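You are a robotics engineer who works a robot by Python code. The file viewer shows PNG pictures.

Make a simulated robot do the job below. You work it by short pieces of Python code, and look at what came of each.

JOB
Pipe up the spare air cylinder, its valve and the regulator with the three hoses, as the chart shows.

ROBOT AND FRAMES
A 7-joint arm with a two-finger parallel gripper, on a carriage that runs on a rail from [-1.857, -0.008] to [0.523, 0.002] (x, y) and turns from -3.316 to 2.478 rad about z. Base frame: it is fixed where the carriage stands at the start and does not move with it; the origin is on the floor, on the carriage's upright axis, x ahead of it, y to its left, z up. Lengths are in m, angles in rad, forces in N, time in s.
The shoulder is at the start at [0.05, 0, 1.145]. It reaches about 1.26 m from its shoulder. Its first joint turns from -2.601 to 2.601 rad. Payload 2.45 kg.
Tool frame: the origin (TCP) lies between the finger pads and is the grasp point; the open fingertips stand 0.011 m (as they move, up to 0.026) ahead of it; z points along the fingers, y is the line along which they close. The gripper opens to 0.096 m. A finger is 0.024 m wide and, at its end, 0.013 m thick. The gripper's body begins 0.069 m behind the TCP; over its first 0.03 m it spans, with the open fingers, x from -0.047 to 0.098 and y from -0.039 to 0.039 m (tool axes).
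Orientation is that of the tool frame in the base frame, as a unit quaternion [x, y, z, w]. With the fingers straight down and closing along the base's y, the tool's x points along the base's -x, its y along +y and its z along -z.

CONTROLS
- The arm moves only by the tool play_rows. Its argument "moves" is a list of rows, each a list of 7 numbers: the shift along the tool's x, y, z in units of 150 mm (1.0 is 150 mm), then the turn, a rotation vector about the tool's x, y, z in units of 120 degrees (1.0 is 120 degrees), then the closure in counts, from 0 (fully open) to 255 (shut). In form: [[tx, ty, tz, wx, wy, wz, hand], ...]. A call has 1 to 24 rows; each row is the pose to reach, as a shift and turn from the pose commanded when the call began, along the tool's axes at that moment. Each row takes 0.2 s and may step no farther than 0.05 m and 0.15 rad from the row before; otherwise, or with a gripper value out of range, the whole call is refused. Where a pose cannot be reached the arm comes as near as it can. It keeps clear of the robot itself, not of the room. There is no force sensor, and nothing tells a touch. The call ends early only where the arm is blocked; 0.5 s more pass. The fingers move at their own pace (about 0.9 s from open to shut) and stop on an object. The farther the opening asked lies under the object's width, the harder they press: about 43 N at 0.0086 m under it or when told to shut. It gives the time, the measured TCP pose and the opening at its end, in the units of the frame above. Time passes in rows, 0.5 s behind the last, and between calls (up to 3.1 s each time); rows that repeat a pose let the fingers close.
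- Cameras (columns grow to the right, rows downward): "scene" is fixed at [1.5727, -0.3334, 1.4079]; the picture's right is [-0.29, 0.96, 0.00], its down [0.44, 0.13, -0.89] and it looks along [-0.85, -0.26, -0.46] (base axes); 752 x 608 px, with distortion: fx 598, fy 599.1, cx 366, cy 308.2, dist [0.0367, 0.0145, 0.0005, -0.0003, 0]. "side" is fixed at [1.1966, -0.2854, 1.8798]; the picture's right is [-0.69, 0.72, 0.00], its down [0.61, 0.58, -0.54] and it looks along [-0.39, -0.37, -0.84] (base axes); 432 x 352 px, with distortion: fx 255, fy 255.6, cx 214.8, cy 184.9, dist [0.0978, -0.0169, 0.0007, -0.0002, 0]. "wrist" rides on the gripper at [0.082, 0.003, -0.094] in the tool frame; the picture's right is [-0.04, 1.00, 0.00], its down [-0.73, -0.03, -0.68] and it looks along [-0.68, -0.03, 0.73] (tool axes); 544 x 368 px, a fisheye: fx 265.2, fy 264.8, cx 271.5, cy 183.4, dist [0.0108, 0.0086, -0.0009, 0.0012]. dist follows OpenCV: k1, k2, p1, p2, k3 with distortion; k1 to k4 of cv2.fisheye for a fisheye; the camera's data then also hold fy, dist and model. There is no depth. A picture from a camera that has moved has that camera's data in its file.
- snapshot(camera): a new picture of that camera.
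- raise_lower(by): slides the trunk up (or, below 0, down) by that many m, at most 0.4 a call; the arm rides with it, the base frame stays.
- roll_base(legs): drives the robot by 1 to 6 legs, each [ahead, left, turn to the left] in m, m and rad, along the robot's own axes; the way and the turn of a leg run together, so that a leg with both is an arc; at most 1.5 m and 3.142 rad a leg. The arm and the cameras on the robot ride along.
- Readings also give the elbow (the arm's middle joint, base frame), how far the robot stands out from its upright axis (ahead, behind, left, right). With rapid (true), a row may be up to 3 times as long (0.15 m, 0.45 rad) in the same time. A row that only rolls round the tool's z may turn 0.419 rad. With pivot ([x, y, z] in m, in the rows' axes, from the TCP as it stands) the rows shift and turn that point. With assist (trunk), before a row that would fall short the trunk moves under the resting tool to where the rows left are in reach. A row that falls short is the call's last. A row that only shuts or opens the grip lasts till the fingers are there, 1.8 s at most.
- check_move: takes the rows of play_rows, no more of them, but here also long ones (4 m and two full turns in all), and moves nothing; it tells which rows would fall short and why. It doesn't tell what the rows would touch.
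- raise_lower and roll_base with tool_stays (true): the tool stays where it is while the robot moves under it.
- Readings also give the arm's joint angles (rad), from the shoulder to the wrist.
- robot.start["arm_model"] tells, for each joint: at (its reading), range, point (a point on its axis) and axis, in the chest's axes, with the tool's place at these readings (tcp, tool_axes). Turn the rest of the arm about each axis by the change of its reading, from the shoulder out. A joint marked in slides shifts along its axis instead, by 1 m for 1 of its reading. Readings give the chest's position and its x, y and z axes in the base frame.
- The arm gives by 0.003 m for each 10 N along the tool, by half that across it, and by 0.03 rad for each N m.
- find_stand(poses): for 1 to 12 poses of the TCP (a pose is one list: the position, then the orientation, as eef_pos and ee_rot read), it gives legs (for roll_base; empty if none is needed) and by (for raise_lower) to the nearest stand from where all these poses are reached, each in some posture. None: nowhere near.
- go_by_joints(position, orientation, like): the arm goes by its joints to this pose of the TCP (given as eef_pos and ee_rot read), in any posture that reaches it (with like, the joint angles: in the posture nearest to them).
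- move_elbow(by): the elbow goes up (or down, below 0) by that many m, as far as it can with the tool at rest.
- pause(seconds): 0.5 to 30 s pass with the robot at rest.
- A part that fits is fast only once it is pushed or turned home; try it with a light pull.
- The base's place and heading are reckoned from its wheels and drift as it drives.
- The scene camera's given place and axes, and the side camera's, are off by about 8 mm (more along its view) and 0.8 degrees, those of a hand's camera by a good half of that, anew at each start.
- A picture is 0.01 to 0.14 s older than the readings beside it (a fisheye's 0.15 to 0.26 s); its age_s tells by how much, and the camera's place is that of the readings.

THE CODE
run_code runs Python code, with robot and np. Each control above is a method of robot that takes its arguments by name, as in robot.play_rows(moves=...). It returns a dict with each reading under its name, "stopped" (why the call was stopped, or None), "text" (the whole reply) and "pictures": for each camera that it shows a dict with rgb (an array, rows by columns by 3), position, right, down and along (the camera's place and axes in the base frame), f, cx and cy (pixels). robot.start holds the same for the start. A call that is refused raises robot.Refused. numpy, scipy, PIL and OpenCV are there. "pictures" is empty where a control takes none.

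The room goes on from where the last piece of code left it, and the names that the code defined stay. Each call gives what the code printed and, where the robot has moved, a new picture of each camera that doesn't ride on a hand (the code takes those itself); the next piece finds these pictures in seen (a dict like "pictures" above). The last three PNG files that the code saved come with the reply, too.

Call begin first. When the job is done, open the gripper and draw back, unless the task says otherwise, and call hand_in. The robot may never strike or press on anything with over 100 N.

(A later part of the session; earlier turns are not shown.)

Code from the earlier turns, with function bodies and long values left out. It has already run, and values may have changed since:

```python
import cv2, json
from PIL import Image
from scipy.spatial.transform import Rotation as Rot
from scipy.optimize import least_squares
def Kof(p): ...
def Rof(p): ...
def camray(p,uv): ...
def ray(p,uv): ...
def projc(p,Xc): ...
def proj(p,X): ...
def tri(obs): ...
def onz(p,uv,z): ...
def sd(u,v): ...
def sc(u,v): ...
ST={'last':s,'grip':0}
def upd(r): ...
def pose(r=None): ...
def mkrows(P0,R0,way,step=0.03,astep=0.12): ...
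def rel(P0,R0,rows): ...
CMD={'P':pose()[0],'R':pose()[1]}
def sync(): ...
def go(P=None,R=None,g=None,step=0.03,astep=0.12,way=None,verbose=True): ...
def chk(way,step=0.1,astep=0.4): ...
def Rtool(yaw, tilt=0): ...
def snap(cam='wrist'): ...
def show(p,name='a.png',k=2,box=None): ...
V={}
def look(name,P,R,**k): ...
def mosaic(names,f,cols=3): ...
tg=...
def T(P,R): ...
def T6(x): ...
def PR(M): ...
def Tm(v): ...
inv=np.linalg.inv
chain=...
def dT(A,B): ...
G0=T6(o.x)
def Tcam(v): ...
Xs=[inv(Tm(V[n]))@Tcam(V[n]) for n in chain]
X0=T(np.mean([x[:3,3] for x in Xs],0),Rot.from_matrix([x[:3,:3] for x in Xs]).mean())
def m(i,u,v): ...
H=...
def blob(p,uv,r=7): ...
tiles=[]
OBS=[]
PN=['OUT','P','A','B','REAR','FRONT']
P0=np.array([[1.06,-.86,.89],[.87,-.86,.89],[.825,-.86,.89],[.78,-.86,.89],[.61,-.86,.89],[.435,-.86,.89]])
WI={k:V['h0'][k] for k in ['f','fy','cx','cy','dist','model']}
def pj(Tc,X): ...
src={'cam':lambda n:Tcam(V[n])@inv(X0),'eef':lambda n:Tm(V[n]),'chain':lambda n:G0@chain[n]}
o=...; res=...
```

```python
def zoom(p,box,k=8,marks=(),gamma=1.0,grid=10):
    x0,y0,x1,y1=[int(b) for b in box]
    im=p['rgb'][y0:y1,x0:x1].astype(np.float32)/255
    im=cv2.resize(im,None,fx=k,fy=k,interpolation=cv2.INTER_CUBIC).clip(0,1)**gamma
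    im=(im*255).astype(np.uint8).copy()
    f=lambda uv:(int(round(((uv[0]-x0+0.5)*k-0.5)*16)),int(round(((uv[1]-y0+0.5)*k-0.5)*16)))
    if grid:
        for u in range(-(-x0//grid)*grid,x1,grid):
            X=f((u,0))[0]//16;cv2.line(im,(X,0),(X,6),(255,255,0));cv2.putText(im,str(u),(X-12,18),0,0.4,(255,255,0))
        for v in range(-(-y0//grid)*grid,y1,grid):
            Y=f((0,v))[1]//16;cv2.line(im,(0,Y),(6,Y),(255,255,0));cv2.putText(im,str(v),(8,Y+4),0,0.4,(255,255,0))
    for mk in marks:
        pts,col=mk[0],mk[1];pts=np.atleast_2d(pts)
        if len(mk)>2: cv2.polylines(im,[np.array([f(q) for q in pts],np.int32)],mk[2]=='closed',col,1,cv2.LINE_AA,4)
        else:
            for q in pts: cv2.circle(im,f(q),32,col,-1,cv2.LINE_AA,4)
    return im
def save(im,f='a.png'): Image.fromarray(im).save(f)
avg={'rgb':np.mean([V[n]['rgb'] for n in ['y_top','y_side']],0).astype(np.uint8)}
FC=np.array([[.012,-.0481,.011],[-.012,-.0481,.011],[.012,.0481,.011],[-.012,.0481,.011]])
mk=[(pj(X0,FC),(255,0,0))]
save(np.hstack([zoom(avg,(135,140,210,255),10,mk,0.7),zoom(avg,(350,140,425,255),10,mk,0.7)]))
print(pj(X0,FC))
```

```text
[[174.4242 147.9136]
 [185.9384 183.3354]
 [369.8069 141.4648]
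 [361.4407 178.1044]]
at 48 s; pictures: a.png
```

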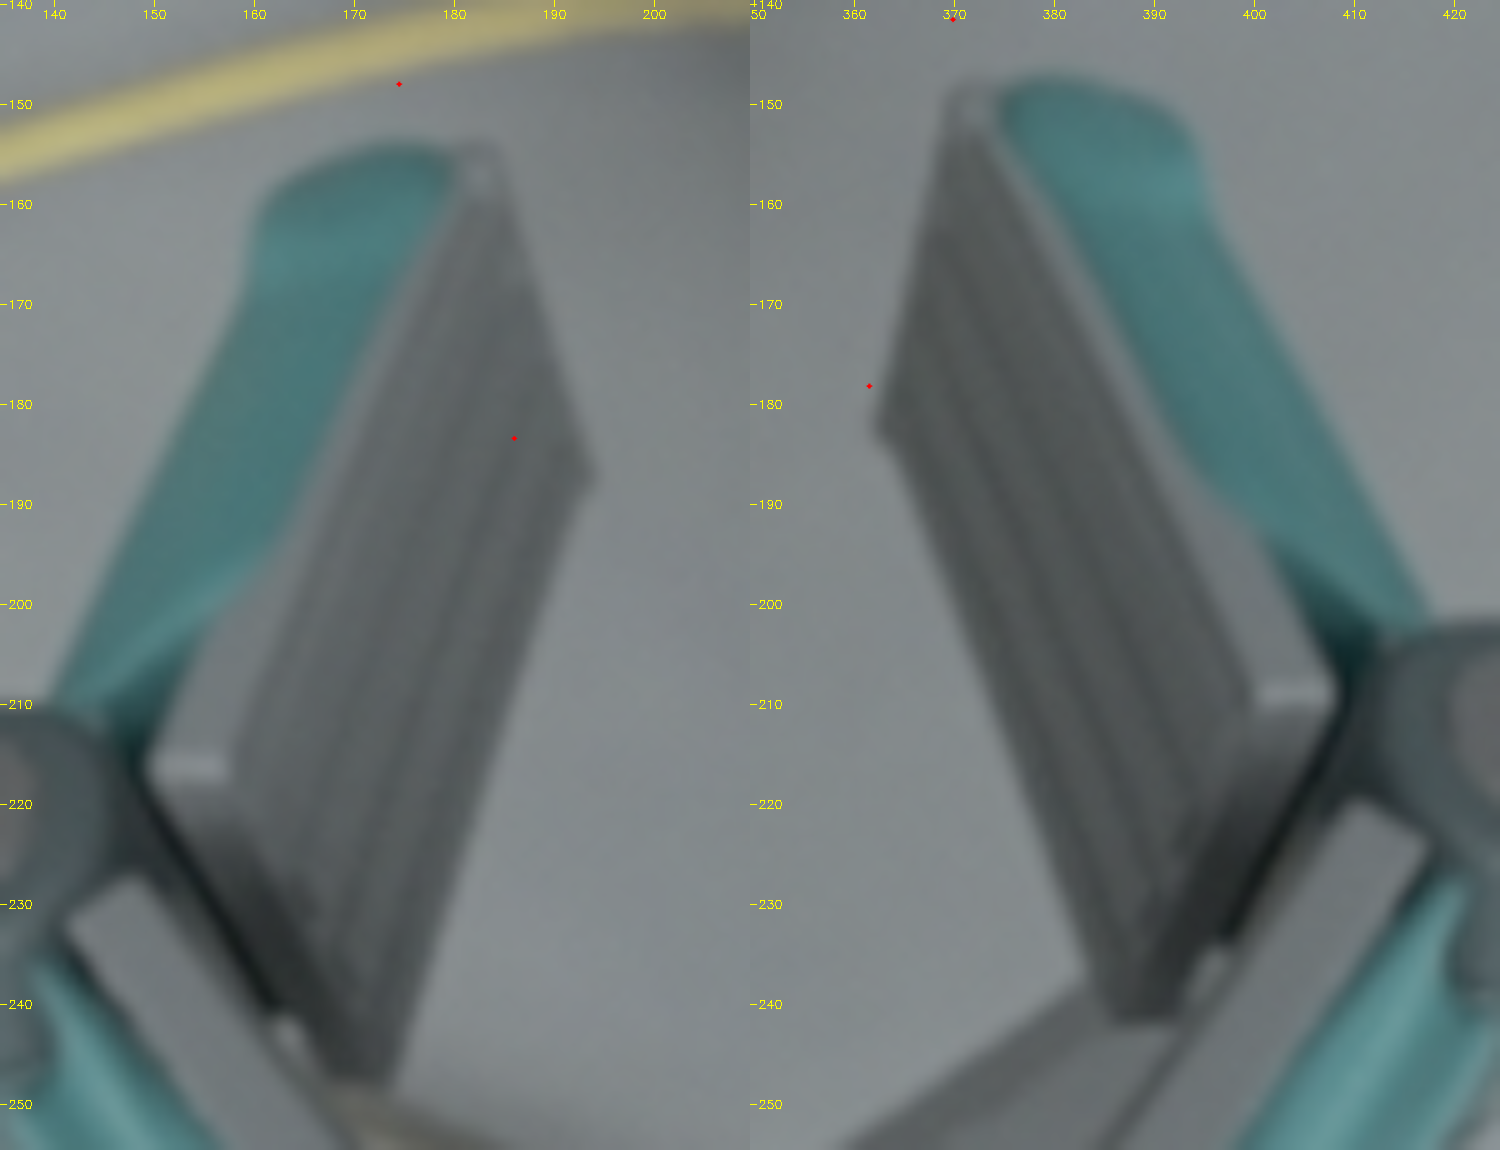

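```python
from scipy.spatial import ConvexHull
def basis(a):
    a=np.array(a,float);a/=np.linalg.norm(a);u=np.cross(a,[0.01,0.02,1]) if abs(a[2])<0.9 else np.cross(a,[0,1,0]);u/=np.linalg.norm(u);return a,u,np.cross(a,u)
def circ(C,a,r,n=48):
    a,u,v=basis(a);t=np.linspace(0,2*np.pi,n,endpoint=False);return C+r*(np.outer(np.cos(t),u)+np.outer(np.sin(t),v))
PL={'r':0.007,'L':0.026}
def hull(pf,C,a,r=None,L=None):
    r=r or PL['r'];L=L or PL['L'];a=np.array(a)/np.linalg.norm(a)
    q=pf(np.vstack([circ(C+a*L/2,a,r),circ(C-a*L/2,a,r)]));h=ConvexHull(q);return q[h.vertices],h.equations
def hdist(eq,pts): return (pts@eq[:,:2].T+eq[:,2]).max(1)
def chan(rgb,col):
    f=rgb.astype(np.float32)
    if col=='y': return (f[...,0]+f[...,1])/2-f[...,2]
    if col=='b': return f[...,2]-f[...,0]
    return -f.mean(2)
def outline(p,uv,col,R=40,frac=0.5,n=60):
    k=5;x0,y0=max(0,int(uv[0])-R),max(0,int(uv[1])-R)
    c=cv2.resize(chan(p['rgb'],col)[y0:y0+2*R,x0:x0+2*R],None,fx=k,fy=k,interpolation=cv2.INTER_CUBIC)
    i=(int((uv[1]-y0+.5)*k),int((uv[0]-x0+.5)*k))
    hi=np.median(c[i[0]-25:i[0]+25,i[1]-25:i[1]+25]);lo=np.median(c) if col=='k' else np.percentile(c,30)
    mk=(c>lo+frac*(hi-lo)).astype(np.uint8)
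    nl,lab=cv2.connectedComponents(mk);w_=lab[i[0]-25:i[0]+25,i[1]-25:i[1]+25];l=np.bincount(w_[w_>0]).argmax()
    ct=max(cv2.findContours((lab==l).astype(np.uint8),cv2.RETR_EXTERNAL,cv2.CHAIN_APPROX_NONE)[0],key=len)[:,0].astype(float)
    ct=(ct+.5)/k-.5+[x0,y0]
    keep=hdist(ConvexHull(ct).equations,ct)>-0.5;ct=ct[keep]
    return ct[np.linspace(0,len(ct)-1,n).astype(int)]
PO=[('y_top',0,(823/3,487/3)),('y_top',1,(955/3,468/3)),('y_back',0,(750/3,395/3)),('y_back',1,(919/3,375/3)),('y_side',0,(912/3,448/3)),('y_side',1,(912/3,291/3))]
PO=[(n,i,outline(V[n],uv,'y')) for n,i,uv in PO]
OBS.append(('y_top','OUT',blob(V['y_top'],(85,55))[0]))
FO=np.array([(184.2,154),(194.3,187),(157,217),(173.5,248.5),(369.3,148),(361.8,182.3),(400.2,209.5),(385.5,242)])
def fc(hw,zt,zb,y=0.0481): return np.array([[sx*hw,sy*y,z] for sy in(-1,1) for z in(zt,zb) for sx in(1,-1)])
VN=list(H)+['y_top','y_back','y_side']
def Tavg(v):
    A=Tcam(v)@inv(X0);B=Tm(v);return T((A[:3,3]+B[:3,3])/2,Rot.from_matrix([A[:3,:3],B[:3,:3]]).mean())
TV={n:Tavg(V[n]) for n in VN}
def adir(yaw,pit=0): return np.array([np.cos(yaw)*np.cos(pit),np.sin(yaw)*np.cos(pit),np.sin(pit)])
def unpack(x): return X0@T6(x[:6]),x[6:24].reshape(-1,3),x[24:27],x[27:35],x[35:37],x[37:].reshape(-1,6)
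def corr(Tt,d): return T(Tt[:3,3]+d[:3],Rot.from_rotvec(d[3:])*Rot.from_matrix(Tt[:3,:3]))
def res(x,parts=False):
    Xc,Pp,fg,pl,rl,dv=unpack(x);Tc={n:corr(TV[n],dv[i])@Xc for i,n in enumerate(VN)}
    r1=np.concatenate([pj(Tc[n],Pp[PN.index(q)])-c for n,q,c in OBS])/0.25
    r2=(pj(Xc,fc(*fg))-FO).ravel()/0.7
    r3=np.concatenate([hdist(hull(lambda X:pj(Tc[n],X),pl[4*i:4*i+3],adir(pl[4*i+3]),*rl)[1],ct) for n,i,ct in PO])/1.0
    r4=np.r_[x[:3]/0.004,x[3:6]/0.007,(fg[0]-.012)/.001,(fg[1]-.011)/.0007,(pl[2]-pl[6])/0.0003]
    r5=(dv/np.r_[[0.001]*3,[0.003]*3]).ravel()
    return (r1,r2,r3,r4,r5) if parts else np.r_[r1,r2,r3,r4,r5]
x0=np.r_[np.zeros(6),P0.ravel(),.012,.011,-.028,1.085,-.695,.85,.6,1.06,-.665,.85,.55,.007,.026,np.zeros(6*len(VN))]
o=least_squares(res,x0,x_scale=0.001);Xc,Pp,fg,pl,rl,dv=unpack(o.x)
print([np.sqrt(np.mean(r**2)).round(2) for r in res(o.x,True)])
print(o.x[:3]*1e3,np.degrees(o.x[3:6]));print(Xc);print(Pp);print(fg,pl,rl);print(np.c_[dv[:,:3]*1e3,np.degrees(dv[:,3:])])
```

```text
[np.float64(0.35), np.float64(1.66), np.float64(2.04), np.float64(0.89), np.float64(0.94)]
[-2.5293 -0.3408 -7.0486] [ 0.3766 -0.0281  0.1124]
[[-0.0418 -0.7377 -0.6738  0.0872]
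 [ 0.9991 -0.0317 -0.0272  0.0005]
 [-0.0014 -0.6743  0.7384 -0.0978]
 [ 0.      0.      0.      1.    ]]
[[ 1.0662 -0.8614  0.9041]
 [ 0.8713 -0.8631  0.9037]
 [ 0.8213 -0.8634  0.9036]
 [ 0.7714 -0.8638  0.9035]
 [ 0.5961 -0.8649  0.9034]
 [ 0.4164 -0.8649  0.9039]]
[ 0.0116  0.0099 -0.033 ] [ 1.1413 -0.6551  0.8599  0.6423  1.1167 -0.6227  0.86    0.6849] [ 0.0058 -0.1508]
[[ 0.1686  0.7239 -0.5954  0.054  -0.079   0.0382]
 [-3.8539  0.8362 -0.5308  0.0489 -0.0295  0.0244]
 [-0.324   0.5293 -0.8088  0.049   0.0398  0.0381]
 [-0.0923  0.0947  0.3057 -0.0116  0.1624  0.0454]
 [-0.851   0.4586  0.3795 -0.0092 -0.0744 -0.0941]
 [ 0.2992 -0.0017 -0.1696  0.0087 -0.0085  0.0153]
 [ 4.645  -0.9616  0.0664 -0.0163  0.0382  0.1513]
 [-0.5557  0.5211 -0.8894  0.0251  0.0864 -0.2533]
 [ 0.046   0.055   0.0971 -0.003  -0.0015  0.0562]
 [ 1.8915  0.7582  0.4104 -0.0048  0.0221  0.2036]
 [ 0.1665  0.7726 -0.0419  0.0032  0.0671  0.0004]
 [-1.7709  0.2714  0.3788 -0.0118 -0.3519 -0.3442]
 [ 2.7532 -0.2689 -0.0719 -0.0005  0.2452  0.337 ]
 [ 0.3111 -1.2246 -0.1894  0.0025 -0.0566 -0.1006]
 [-0.8649 -0.6752  0.5531 -0.0304  0.0068 -0.0393]
 [-1.5051  0.2427  0.9507 -0.0282  0.0202 -0.1281]
 [-1.596  -1.3806  0.8875 -0.0039 -0.0148  0.0668]
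 [ 1.1334 -0.7507 -0.732   0.0196 -0.101  -0.1093]]
at 48 s; pictures: none, as the robot has not moved
```

```python
LOG=[]
def settle(t=0.8): return upd(robot.pause(seconds=t))
def look(name,P=None,R=None,**k):
    go(P,R,verbose=False,**k); settle(); v=V[name]=snap(); v['cmd']=T(CMD['P'],CMD['R']); v['q']=ST['last']['joint angles']
    d=dT(Tavg(v),v['cmd']);print(name,'dev',d[:3]*1e3,np.degrees(d[3:]),'w',v['w']);return v
settle();sync()
VN2=[]
for n,P,R in [('y_side',[1.07,-0.69,0.905],Rtool(-55,0)),('y_back',[1.07,-0.685,0.91],Rtool(30,15)),('y_top',[1.07,-0.70,0.95],Rtool(30,-20)),('reg_a',[1.04,-0.78,0.96],Rtool(-90,20))]+[(n,*tg[n]) for n in tg]+[('cyl_a',[0.52,-0.76,0.96],Rtool(-90,20)),('val_a',[0.82,-0.78,0.96],Rtool(-90,20))]:
    look(n,P,R);VN2.append(n)
```

```text
y_side dev [-0.4245 -1.3618 -1.1591] [ 0.2367 -0.3776 -0.2341] w 0.0962
y_back dev [ 1.0547 -0.4378 -1.3713] [ 0.1579  0.0097 -0.3205] w 0.0962
y_top dev [-0.098  -1.2288 -0.7345] [-0.0043 -0.1398 -0.3766] w 0.0962
reg_a dev [ 0.3174  0.304  -1.4712] [ 0.1329 -0.2312 -0.4041] w 0.0962
reg_b dev [ 1.2154 -0.0239 -2.8016] [ 0.3082 -0.1333 -0.326 ] w 0.0962
reg_c dev [-0.7197  1.6281 -0.5151] [ 0.2857 -0.1541 -0.2907] w 0.0962
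reg_d dev [ 0.3074 -0.8679 -1.9721] [ 0.0257 -0.1838 -0.1379] w 0.0962
val_b dev [ 1.3047  1.5173 -3.0371] [-0.0111 -0.1594 -0.1901] w 0.0962
val_c dev [-0.7965  1.519  -2.5044] [ 0.3629 -0.0324 -0.2372] w 0.0962
val_d dev [ 0.0499  0.1295 -1.5332] [ 0.2323  0.0103 -0.1215] w 0.0962
val_e dev [ 0.7466 -0.8938 -1.9062] [ 0.2217  0.0274 -0.0135] w 0.0962
rear_b dev [ 1.3032  1.7366 -2.3775] [ 0.1259 -0.3237 -0.1332] w 0.0962
rear_c dev [-1.3507  1.1221 -1.0077] [ 0.4007 -0.2944 -0.3727] w 0.0962
rear_d dev [ 0.2213  1.643  -2.5644] [ 0.2351 -0.1091  0.0036] w 0.0962
front_b dev [ 0.7608  3.1849 -2.8667] [ 0.3764 -0.3192 -0.4527] w 0.0962
front_c dev [-0.2403  1.7927 -3.0683] [ 0.1788 -0.1999 -0.3919] w 0.0962
front_d dev [-0.9936  2.6809 -3.2146] [ 0.2705 -0.078  -0.1562] w 0.0962
front_e dev [-0.7137  0.9694 -3.3792] [ 0.0612 -0.3054 -0.2339] w 0.0962
cyl_a dev [-0.1719  1.6033 -1.63  ] [ 0.2771 -0.2248 -0.1027] w 0.0962
val_a dev [-0.7377 -0.2218 -3.4222] [ 0.3003 -0.184  -0.1151] w 0.0962
at 102 s; pictures: scene, side
```

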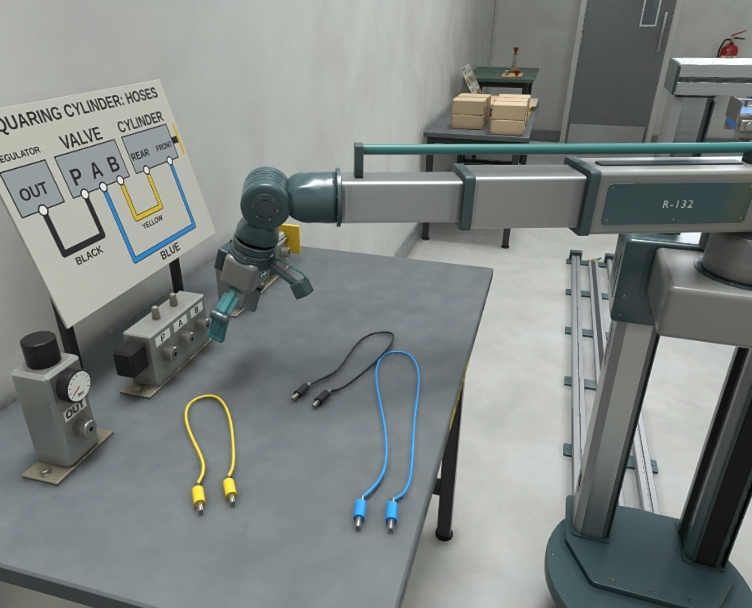

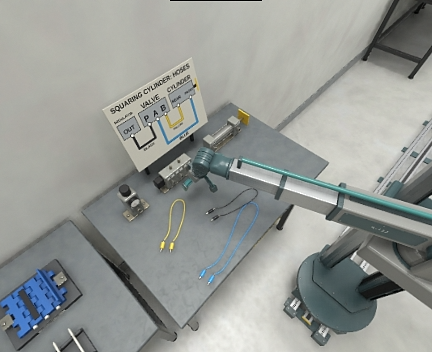

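```python
o=least_squares(lambda x:np.concatenate([dT(T6(x)@V[n]['cmd'],Tavg(V[n]))*np.r_[[1e3]*3,[400]*3] for n in VN2]),np.zeros(6));G=T6(o.x);print('G',o.x,np.sqrt(np.mean(o.fun**2)))
Xc1=Xc.copy();Pp1=Pp.copy()
OBS2=[];tiles=[]
for n,q,_ in OBS:
    uv=pj(G@V[n]['cmd']@Xc1,Pp1[PN.index(q)])
    g=cv2.GaussianBlur(V[n]['rgb'].astype(np.float32).mean(2),(0,0),1.5);u,v=int(round(uv[0])),int(round(uv[1]))
    sub=g[v-5:v+6,u-5:u+6];i=np.unravel_index(sub.argmin(),sub.shape)
    c,rr=blob(V[n],(u-5+i[1],v-5+i[0]));OBS2.append((n,q,c))
    t=cv2.getRectSubPix(V[n]['rgb'],(31,31),tuple(map(float,c)));t=cv2.resize(t,None,fx=4,fy=4,interpolation=cv2.INTER_CUBIC)
    cv2.circle(t,(62,62),int(rr*4),(255,0,0),1);cv2.putText(t,n+' '+q,(2,12),0,0.4,(255,255,0));tiles.append(t)
while len(tiles)%9: tiles.append(tiles[0]*0)
save(np.vstack([np.hstack(tiles[i:i+9]) for i in range(0,len(tiles),9)]))
PO=[('y_top',0,(823/3,487/3)),('y_top',1,(955/3,468/3)),('y_back',0,(750/3,395/3)),('y_back',1,(919/3,375/3)),('y_side',0,(912/3,448/3)),('y_side',1,(912/3,291/3))]
PO=[(n,i,outline(V[n],uv,'y')) for n,i,uv in PO]
pl0=[tri([(V[n],ct.mean(0)) for n,j,ct in PO if j==i])[0] for i in(0,1)];print(pl0)
OBS=OBS2
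x0=np.r_[np.zeros(6),Pp1.ravel(),.012,.011,-.033,pl0[0],.6,pl0[1],.55,.007,.026,np.zeros(6*len(VN))]
for nm,TV in [('read',{n:Tavg(V[n]) for n in VN}),('cmd',{n:G@V[n]['cmd'] for n in VN})]:
    o=least_squares(res,x0,x_scale=0.001,max_nfev=40);Xc,Pp,fg,pl,rl,dv=unpack(o.x)
    print(nm,[np.sqrt(np.mean(r**2)).round(2) for r in res(o.x,True)])
    print(o.x[:3]*1e3,np.degrees(o.x[3:6]));print(Xc);print(Pp);print(fg,pl,rl);print(np.c_[dv[:,:3]*1e3,np.degrees(dv[:,3:])].std(0))
print(np.c_[dv[:,:3]*1e3,np.degrees(dv[:,3:])]);print(VN)
```

```text
G [ 0.0056  0.0073 -0.0013  0.0037 -0.0026 -0.004 ] 0.8209057162774334
[array([ 1.0904, -0.6904,  0.865 ]), array([ 1.069 , -0.6624,  0.8655])]
read [np.float64(0.16), np.float64(1.47), np.float64(0.42), np.float64(0.79), np.float64(0.38)]
[-2.4708 -0.6474 -5.8523] [ 0.4556 -0.0654  0.0091]
[[-0.0409 -0.7387 -0.6728  0.0866]
 [ 0.9992 -0.03   -0.0278  0.0006]
 [ 0.0003 -0.6733  0.7393 -0.0967]
 [ 0.      0.      0.      1.    ]]
[[ 1.066  -0.8624  0.9025]
 [ 0.8711 -0.8637  0.9026]
 [ 0.8212 -0.8639  0.9026]
 [ 0.7713 -0.8642  0.9026]
 [ 0.5962 -0.8653  0.9026]
 [ 0.4165 -0.8658  0.9028]]
[ 0.0115  0.0106 -0.032 ] [ 1.0909 -0.6936  0.8579  0.6399  1.0682 -0.6635  0.8582  0.6397] [0.0064 0.0246]
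[0.5277 0.3836 0.5049 0.025  0.0544 0.0491]
cmd [np.float64(0.2), np.float64(1.43), np.float64(0.43), np.float64(0.92), np.float64(0.56)]
[-2.4422 -0.1485 -6.1367] [ 0.679  -0.0829  0.0721]
[[-0.0419 -0.7413 -0.6699  0.0864]
 [ 0.9991 -0.0312 -0.028   0.0006]
 [-0.0002 -0.6704  0.742  -0.0972]
 [ 0.      0.      0.      1.    ]]
[[ 1.0656 -0.862   0.9027]
 [ 0.8713 -0.8636  0.9026]
 [ 0.8213 -0.864   0.9025]
 [ 0.7714 -0.8643  0.9024]
 [ 0.5962 -0.8648  0.9024]
 [ 0.4167 -0.8656  0.9026]]
[ 0.0115  0.0106 -0.0322] [ 1.0909 -0.693   0.8572  0.6409  1.0681 -0.6628  0.8575  0.6399] [0.0064 0.0248]
[0.7983 0.5431 0.7914 0.0381 0.045  0.0802]
[[-0.5037 -0.0492  0.4663 -0.027  -0.0204  0.0208]
 [ 0.0033  0.2146 -0.8342  0.0415  0.0401  0.0736]
 [ 0.2134  0.2536 -0.1562  0.0139 -0.0034 -0.0276]
 [-0.0841 -0.005  -1.1107  0.0359 -0.0483  0.0049]
 [-0.8835  1.3581  1.5006 -0.045  -0.081  -0.1239]
 [ 0.5146 -0.2962  0.1833 -0.0166 -0.0108  0.0291]
 [ 1.8918 -0.11   -1.0406  0.0377  0.0373  0.1005]
 [-0.3669  0.4438 -0.7799  0.0228  0.0749 -0.0627]
 [-0.7792 -0.76    1.3488 -0.0619 -0.0273  0.032 ]
 [ 1.5316  0.4879  0.1595 -0.0001  0.0306  0.1316]
 [-0.6242  0.0031  0.4061 -0.0115 -0.0498 -0.131 ]
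 [ 0.3211 -0.6645  0.3554 -0.0226  0.012   0.0473]
 [ 1.0653  0.8089 -0.3147  0.0226  0.0285  0.0878]
 [ 0.0984 -0.1063 -0.9284  0.0272  0.0521 -0.0087]
 [-0.3487 -0.1864  0.0777 -0.0055  0.0037 -0.0156]
 [-0.8532 -0.896   1.2305 -0.0701 -0.0025 -0.1695]
 [-0.2439  0.0449  0.1357  0.0382  0.0426 -0.0495]
 [-0.9524 -0.5413 -0.6991 -0.0803 -0.0936  0.0448]]
['cyl_a', 'val_a', 'reg_a', 'reg_b', 'reg_c', 'reg_d', 'val_b', 'val_c', 'val_d', 'rear_b', 'rear_c', 'rear_d', 'front_b', 'front_c', 'front_d', 'y_top', 'y_back', 'y_side']
at 102 s; pictures: a.png
```

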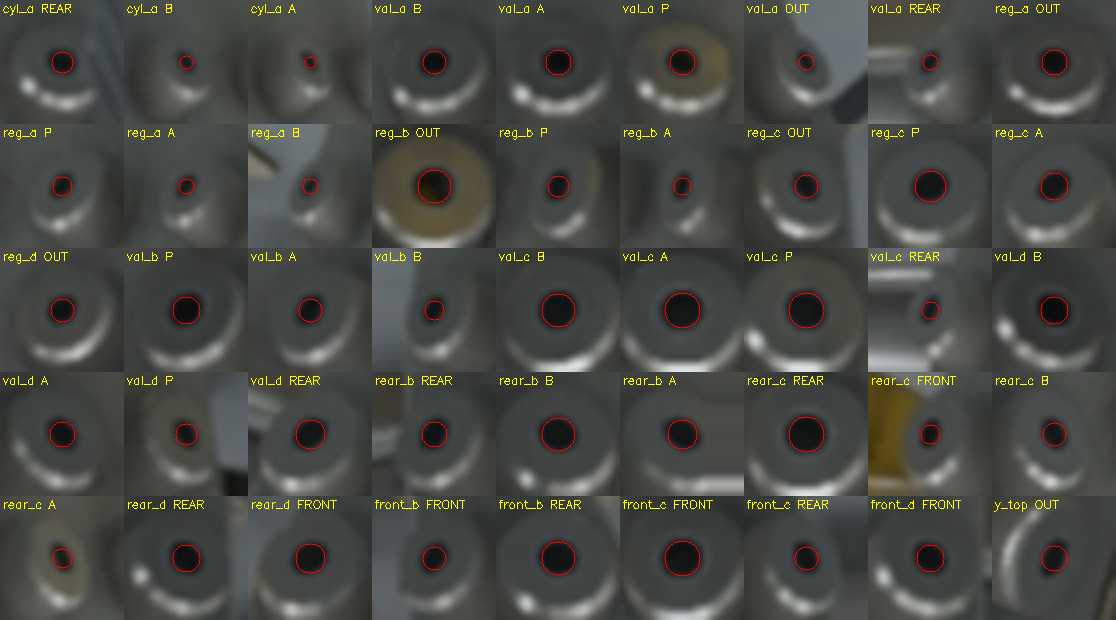

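```python
TV={n:Tavg(V[n]) for n in VN}
o=least_squares(res,x0,x_scale=0.001,max_nfev=40);Xc,Pp,fg,pl,rl,dv=unpack(o.x)
XC=Xc.copy();PORT={n:Pp[i].copy() for i,n in enumerate(PN)};PL['r'],PL['L']=rl;ZP=0.858
CMD['P'],CMD['R']=PR(G@T(CMD['P'],CMD['R']))
def Tw(v): return Tavg(v)@XC
go([1.0,-0.72,0.98],Rtool(0,0))
look('g1',[1.088,-0.696,0.93],Rtool(36.7,0),g=0)
def grip(g):
    go(g=g,verbose=False);r=settle(0.6);print('grip',g,r['grip_width']);return r
grip(222);V['g2']=snap()
grip(185);V['g3']=snap()
save(np.hstack([zoom(V['g2'],(225,70,335,230),7,[(pj(XC,fc(.0115,.0255,-.017,V['g2']['w']/2)),(255,0,0))]),zoom(V['g3'],(225,70,335,230),7,[(pj(XC,fc(.0115,.025,-.018,V['g3']['w']/2)),(255,0,0))])]))
```

```text
t 105.4 pos [ 1.0015 -0.7209  0.9799] err mm [ 1.5 -0.9 -0.1] rot err deg [ 0.     -0.1146  0.1146] w 0.0962
g1 dev [-0.7996  0.0747  0.2795] [0.0759 0.3222 0.0429] w 0.0962
grip 222 0.0129
grip 185 0.0267
at 111 s; pictures: scene, side, a.png
```

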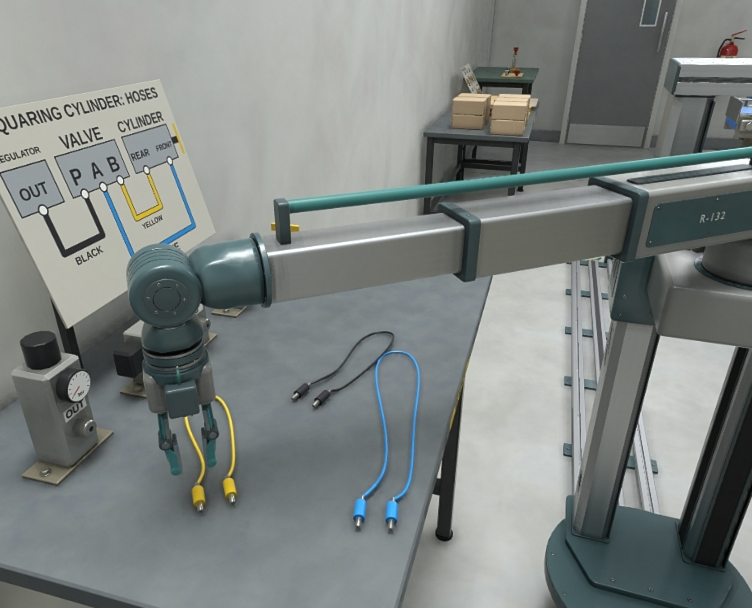

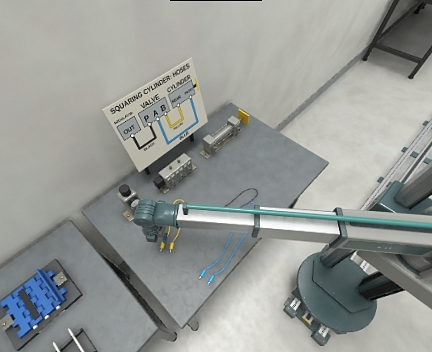

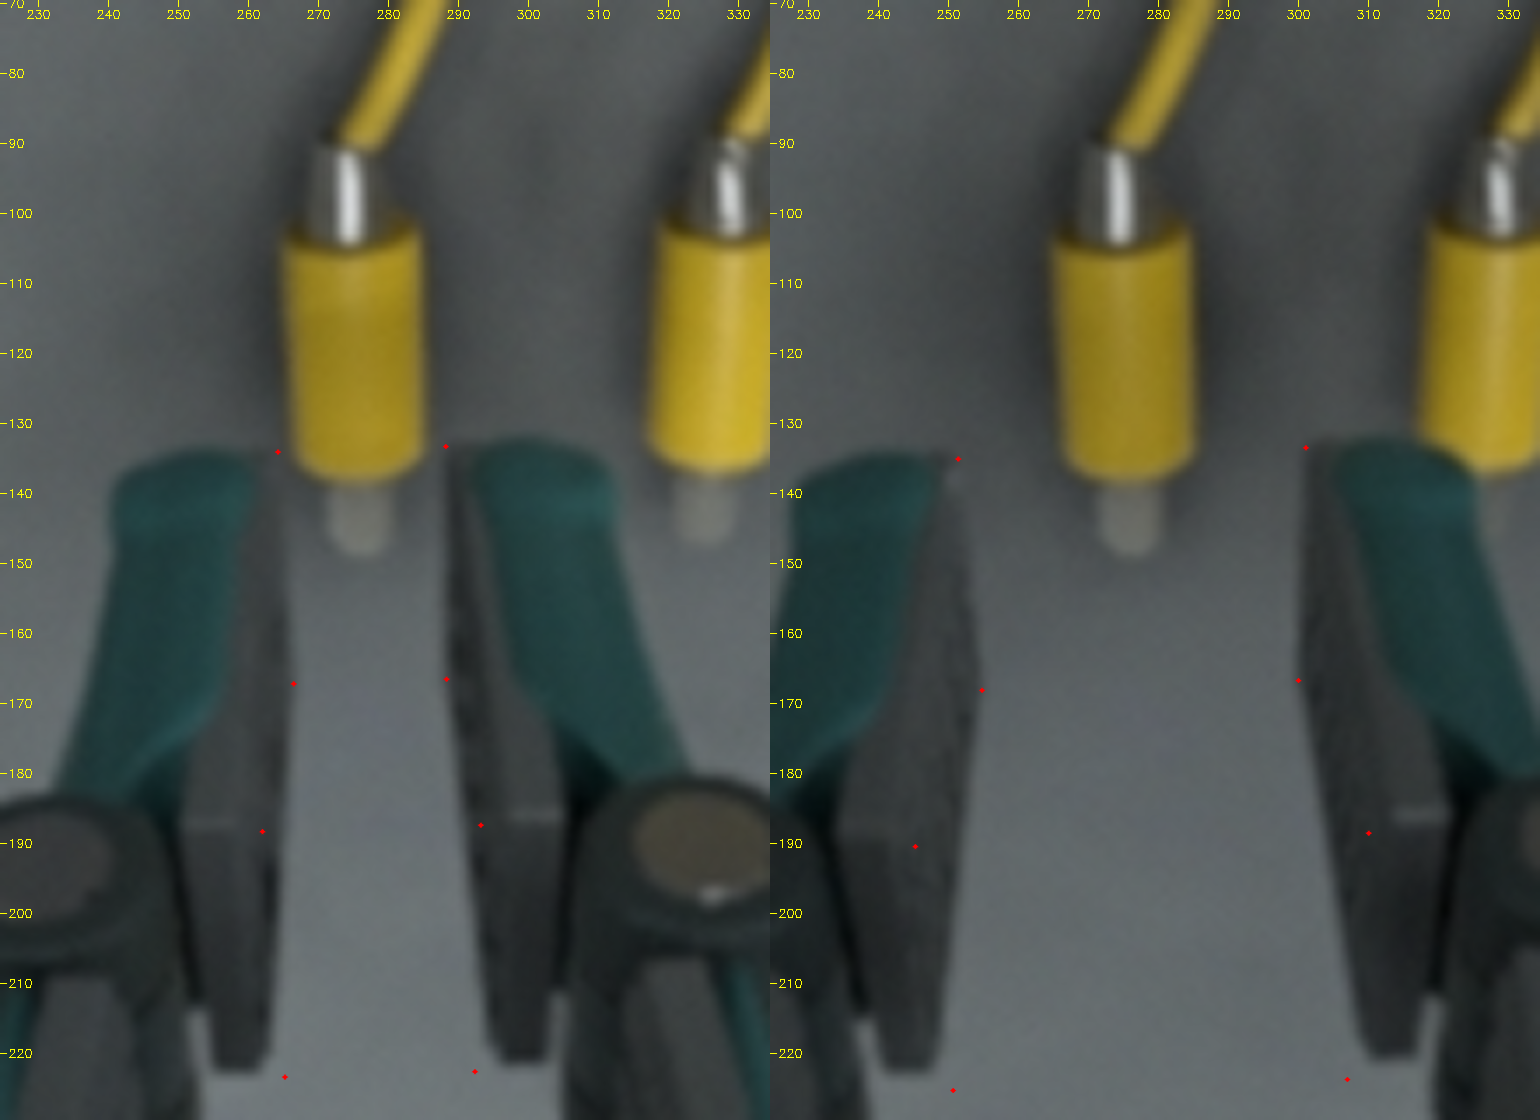

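```python
def fit_table(v,C0,yaw0,col,z=None,Tc=None):
    Tc=Tw(v) if Tc is None else Tc; z=z or ZP
    ct=outline(v,pj(Tc,np.r_[C0[:2],z]),col)
    o=least_squares(lambda x:hdist(hull(lambda X:pj(Tc,X),np.r_[x[:2],z],adir(x[2]))[1],ct),np.r_[C0[:2],np.radians(yaw0)],x_scale=[.001,.001,.02],loss='soft_l1',f_scale=0.4)
    C=np.r_[o.x[:2],z];return C,np.degrees(o.x[2]),ct,np.sqrt(np.mean(o.fun**2))
def plugmarks(pf,C,a,col=(255,0,0)):
    a=np.array(a)/np.linalg.norm(a);L=PL['L']
    return [(hull(pf,C,a)[0],col,'closed'),(pf(circ(C-a*L/2,a,PL['r'])),col,'closed'),(hull(pf,C+a*(L/2+0.005),a,0.003,0.010)[0],col,'closed'),(pf(C+a*(L/2+0.013)),col)]
def gpose(C,yaw,tilt=0,back=0.003,up=0):
    R=Rtool(yaw,tilt);t=np.radians(tilt);a=adir(np.radians(yaw))
    low=0.0258*np.cos(t)+0.0115*abs(np.sin(t))
    P=np.array(C)-a*(back+0.0206*np.sin(t));P[2]=0.8515+0.0013+low+up
    return P,R
def over(name,C,yaw,col,up,tilt=0,back=0.003,k=7,step=0.01):
    P,R=gpose(C,yaw,tilt,back,up);v=look(name,P,R,step=step)
    C2,y2,ct,e=fit_table(v,C,yaw,col);Tt=Tavg(v)
    print('  plug',C2,round(y2,1),'rms',round(e,2),'in tool mm',(inv(Tt)@np.r_[C2,1])[:3]*1e3)
    return C2,y2,zoom(v,(225,70,335,200),k,[(ct,(0,255,0))]+plugmarks(lambda X:pj(Tw(v),X),C2,adir(np.radians(y2))))
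C,yw,i1=over('p1',pl[:3],36.7,'y',0.02)
C,yw,i2=over('p2',C,yw,'y',0.002)
save(np.hstack([i1,i2]))
```

```text
p1 dev [ 0.0981 -1.1433 -0.8536] [0.0382 0.324  0.0063] w 0.0267
  plug [ 1.0912 -0.694   0.858 ] 36.3 rms 0.49 in tool mm [-3.7475  0.2692 39.7326]
p2 dev [-0.6169  0.1752 -1.043 ] [-0.025   0.2461 -0.1194] w 0.0267
  plug [ 1.0913 -0.6937  0.858 ] 36.5 rms 0.39 in tool mm [-3.7808 -0.3246 21.5424]
at 115 s; pictures: scene, side, a.png
```

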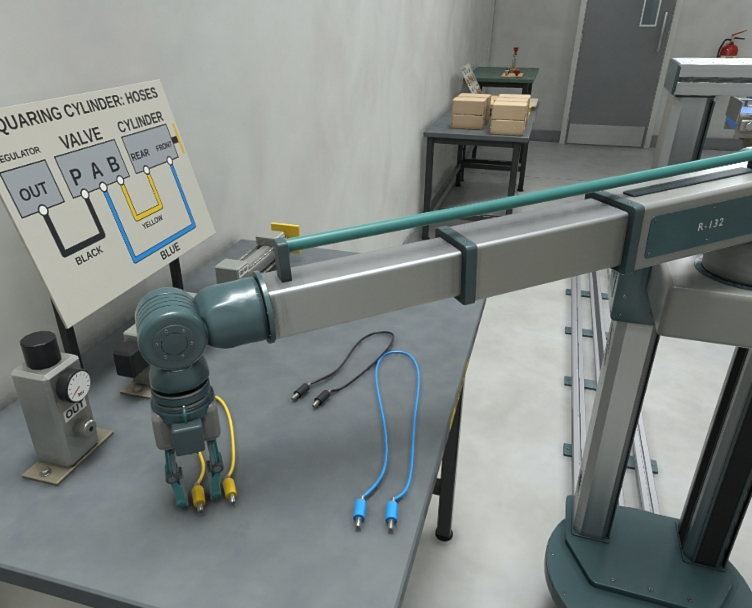

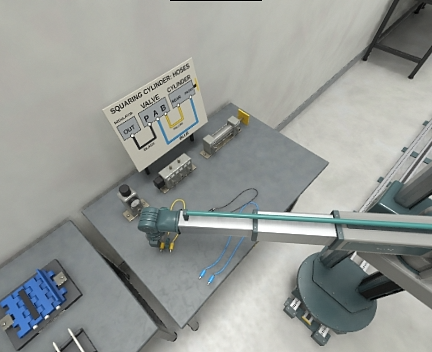

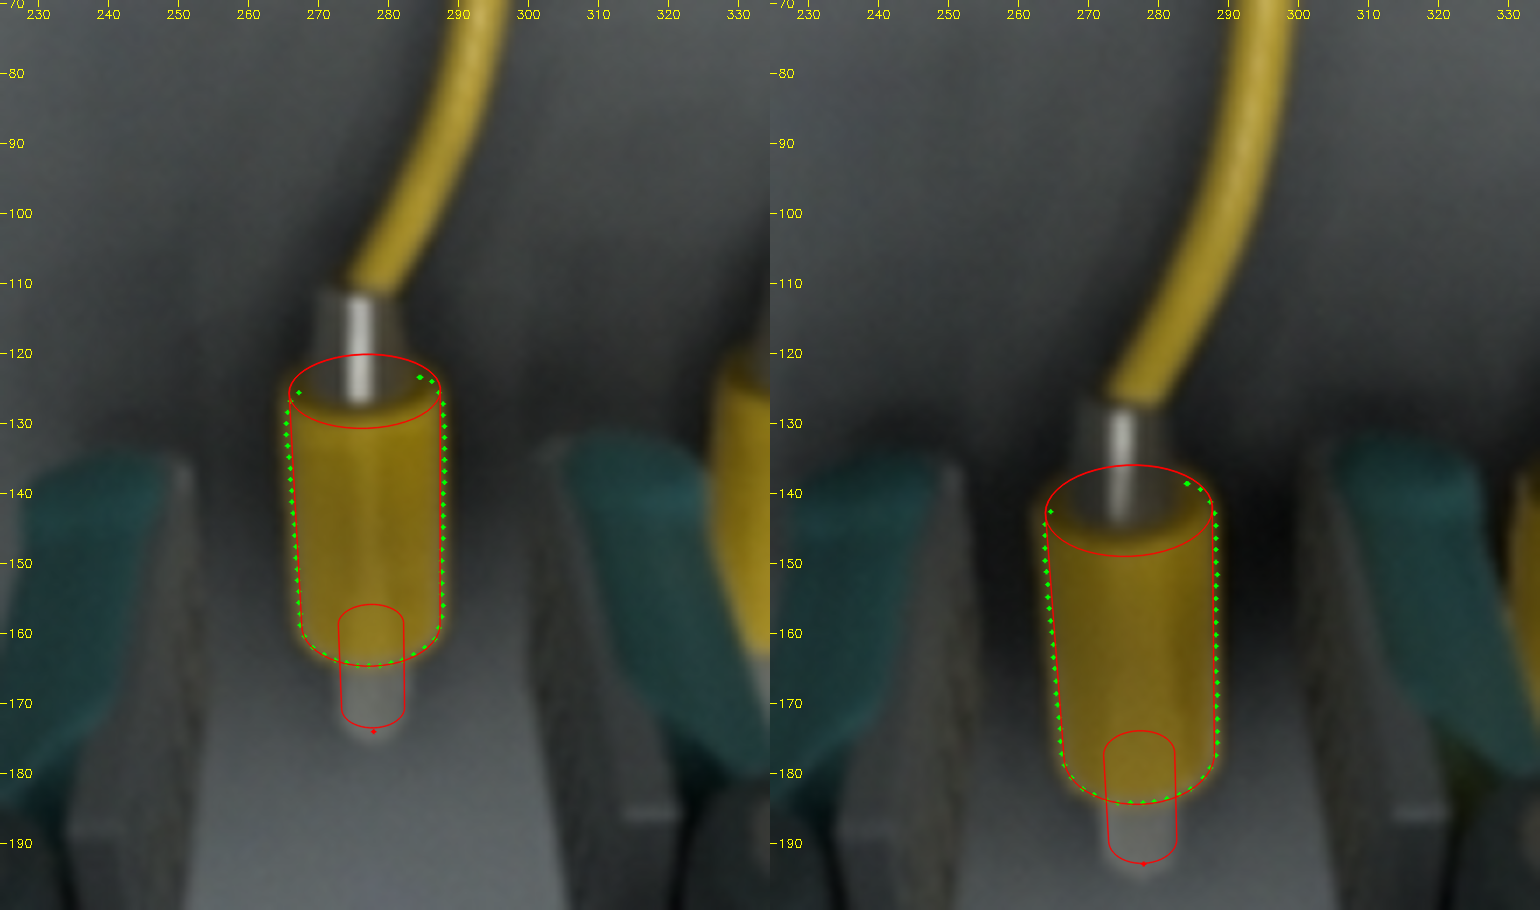

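```python
C,yw,i1=over('p3',C,yw,'y',0.0005)
CT=(inv(Tavg(V['p3']))@np.r_[C,1])[:3]
grip(255);V['p4']=snap()
look('p5',CMD['P']+[0,0,0.03],step=0.01)
pf=lambda X:pj(XC,X)
save(np.hstack([zoom(V[n],(240,100,315,210),7,plugmarks(pf,CT,[-1,0,0])) for n in['p3','p4','p5']]))
```

```text
p3 dev [-1.1233 -0.1982 -0.8042] [ 0.0447  0.2612 -0.2466] w 0.0267
  plug [ 1.0907 -0.6939  0.858 ] 36.5 rms 0.48 in tool mm [-3.4761 -0.3479 20.2837]
grip 255 0.0138
p5 dev [-0.371   0.3422  0.2289] [ 0.0341  0.2257 -0.2401] w 0.0138
at 119 s; pictures: scene, side, a.png
```

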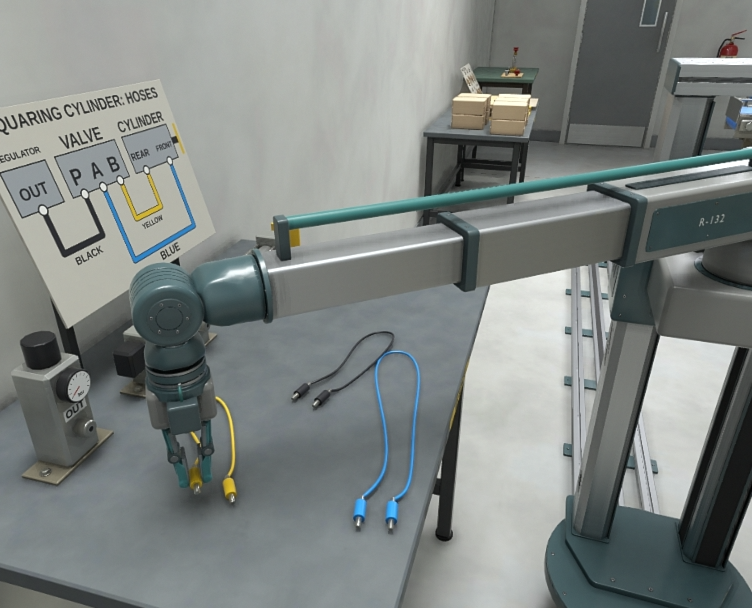

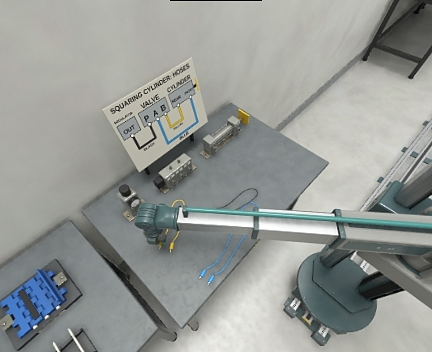

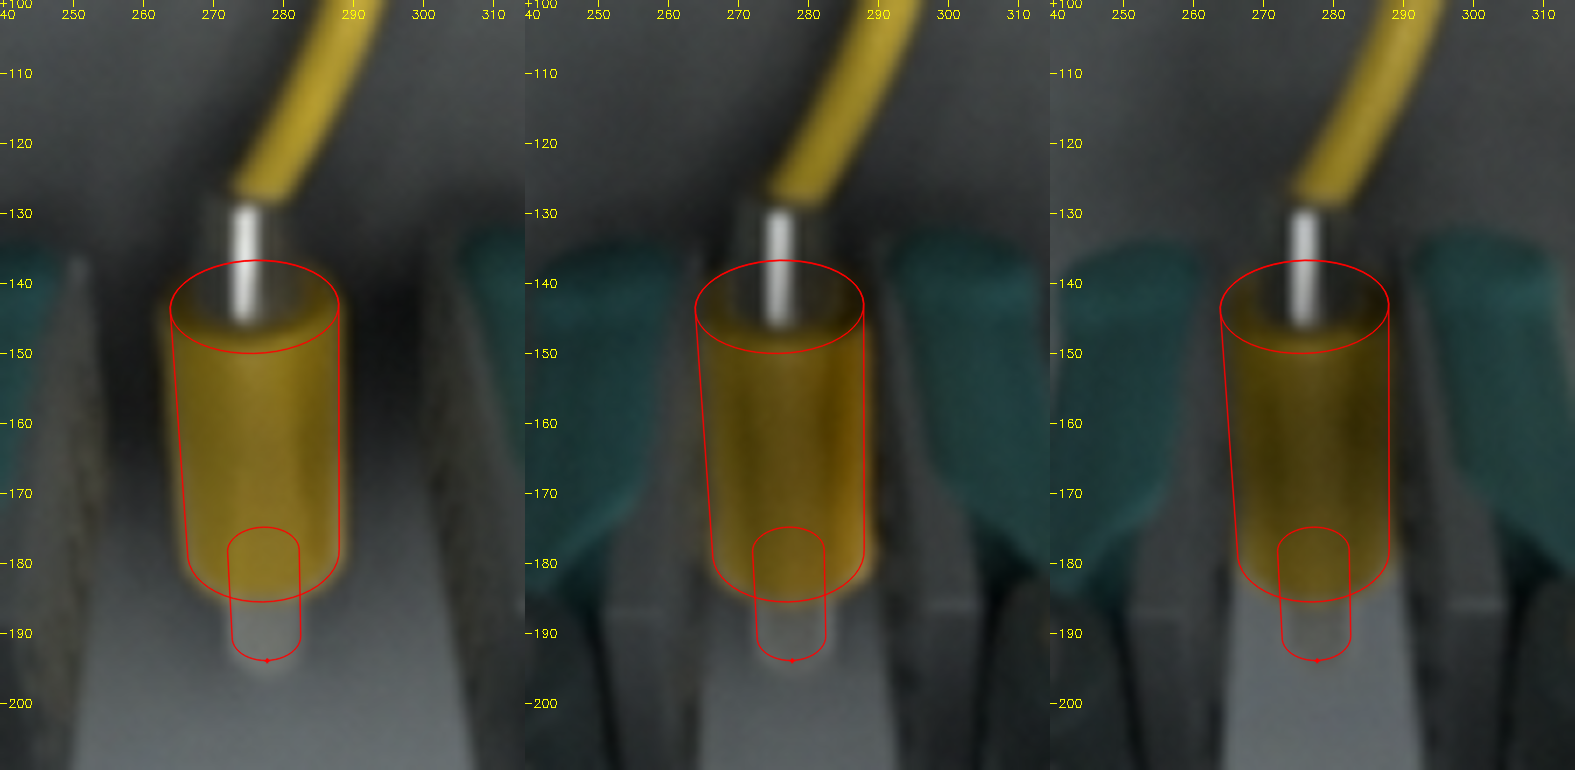

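```python
CT[1]=0
go(way=[([1.085,-0.70,0.95],Rtool(36),255),([1.05,-0.745,0.95],Rtool(-50),255),([0.98,-0.77,0.95],Rtool(-110),255),([0.88,-0.78,0.95],Rtool(-130),255)],step=0.02)
settle();show(snap(),'a.png',2)
```

```text
t 126.5 pos [ 0.8791 -0.7765  0.9507] err mm [-0.9  3.5  0.7] rot err deg [ 0.      0.     -0.0977] w 0.0138
at 127 s; pictures: scene, side, a.png
```

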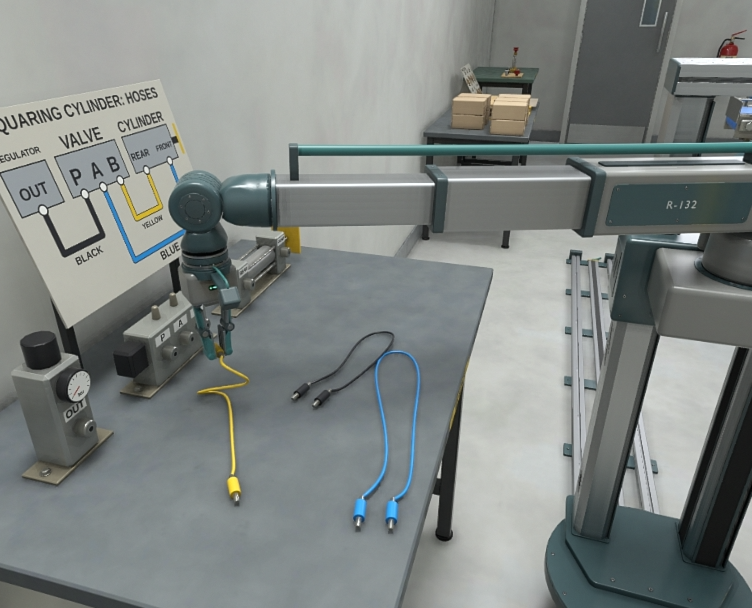

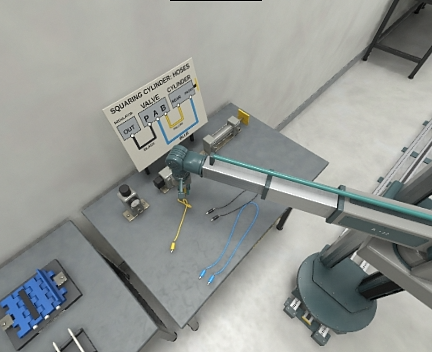

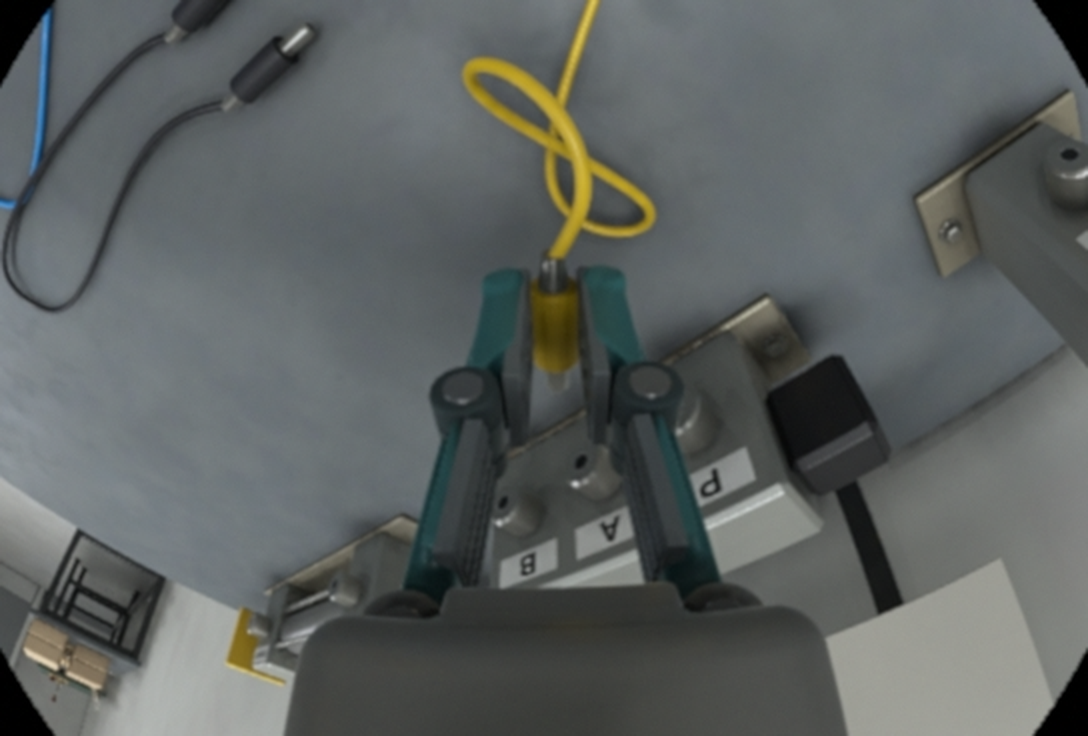

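```python
YI=-89.7;AI=adir(np.radians(YI));TIP=0.0123+0.014
def ipose(port,gap,CT,tilt=0,off=(0,0,0)):
    R=Rtool(YI,tilt);return PORT[port]+np.array(off)-AI*(gap+TIP)-R.apply(CT),R
go(way=[([0.75,-0.785,0.95],Rtool(-130),255),([0.62,-0.785,0.94],Rtool(-110),255)],step=0.02)
P,R=ipose('REAR',0.03,CT);print(P)
v=look('i1',P,R,step=0.015);show(v,'a.png',2)
```

```text
t 130.6 pos [ 0.6194 -0.7823  0.9392] err mm [-0.6  2.7 -0.8] rot err deg [-0.263   0.3755 -0.2038] w 0.0138
[ 0.5959 -0.8056  0.9229]
i1 dev [ 0.3654 -0.0161 -2.0826] [-0.1056 -0.0976 -0.1021] w 0.0138
at 133 s; pictures: scene, side, a.png
```

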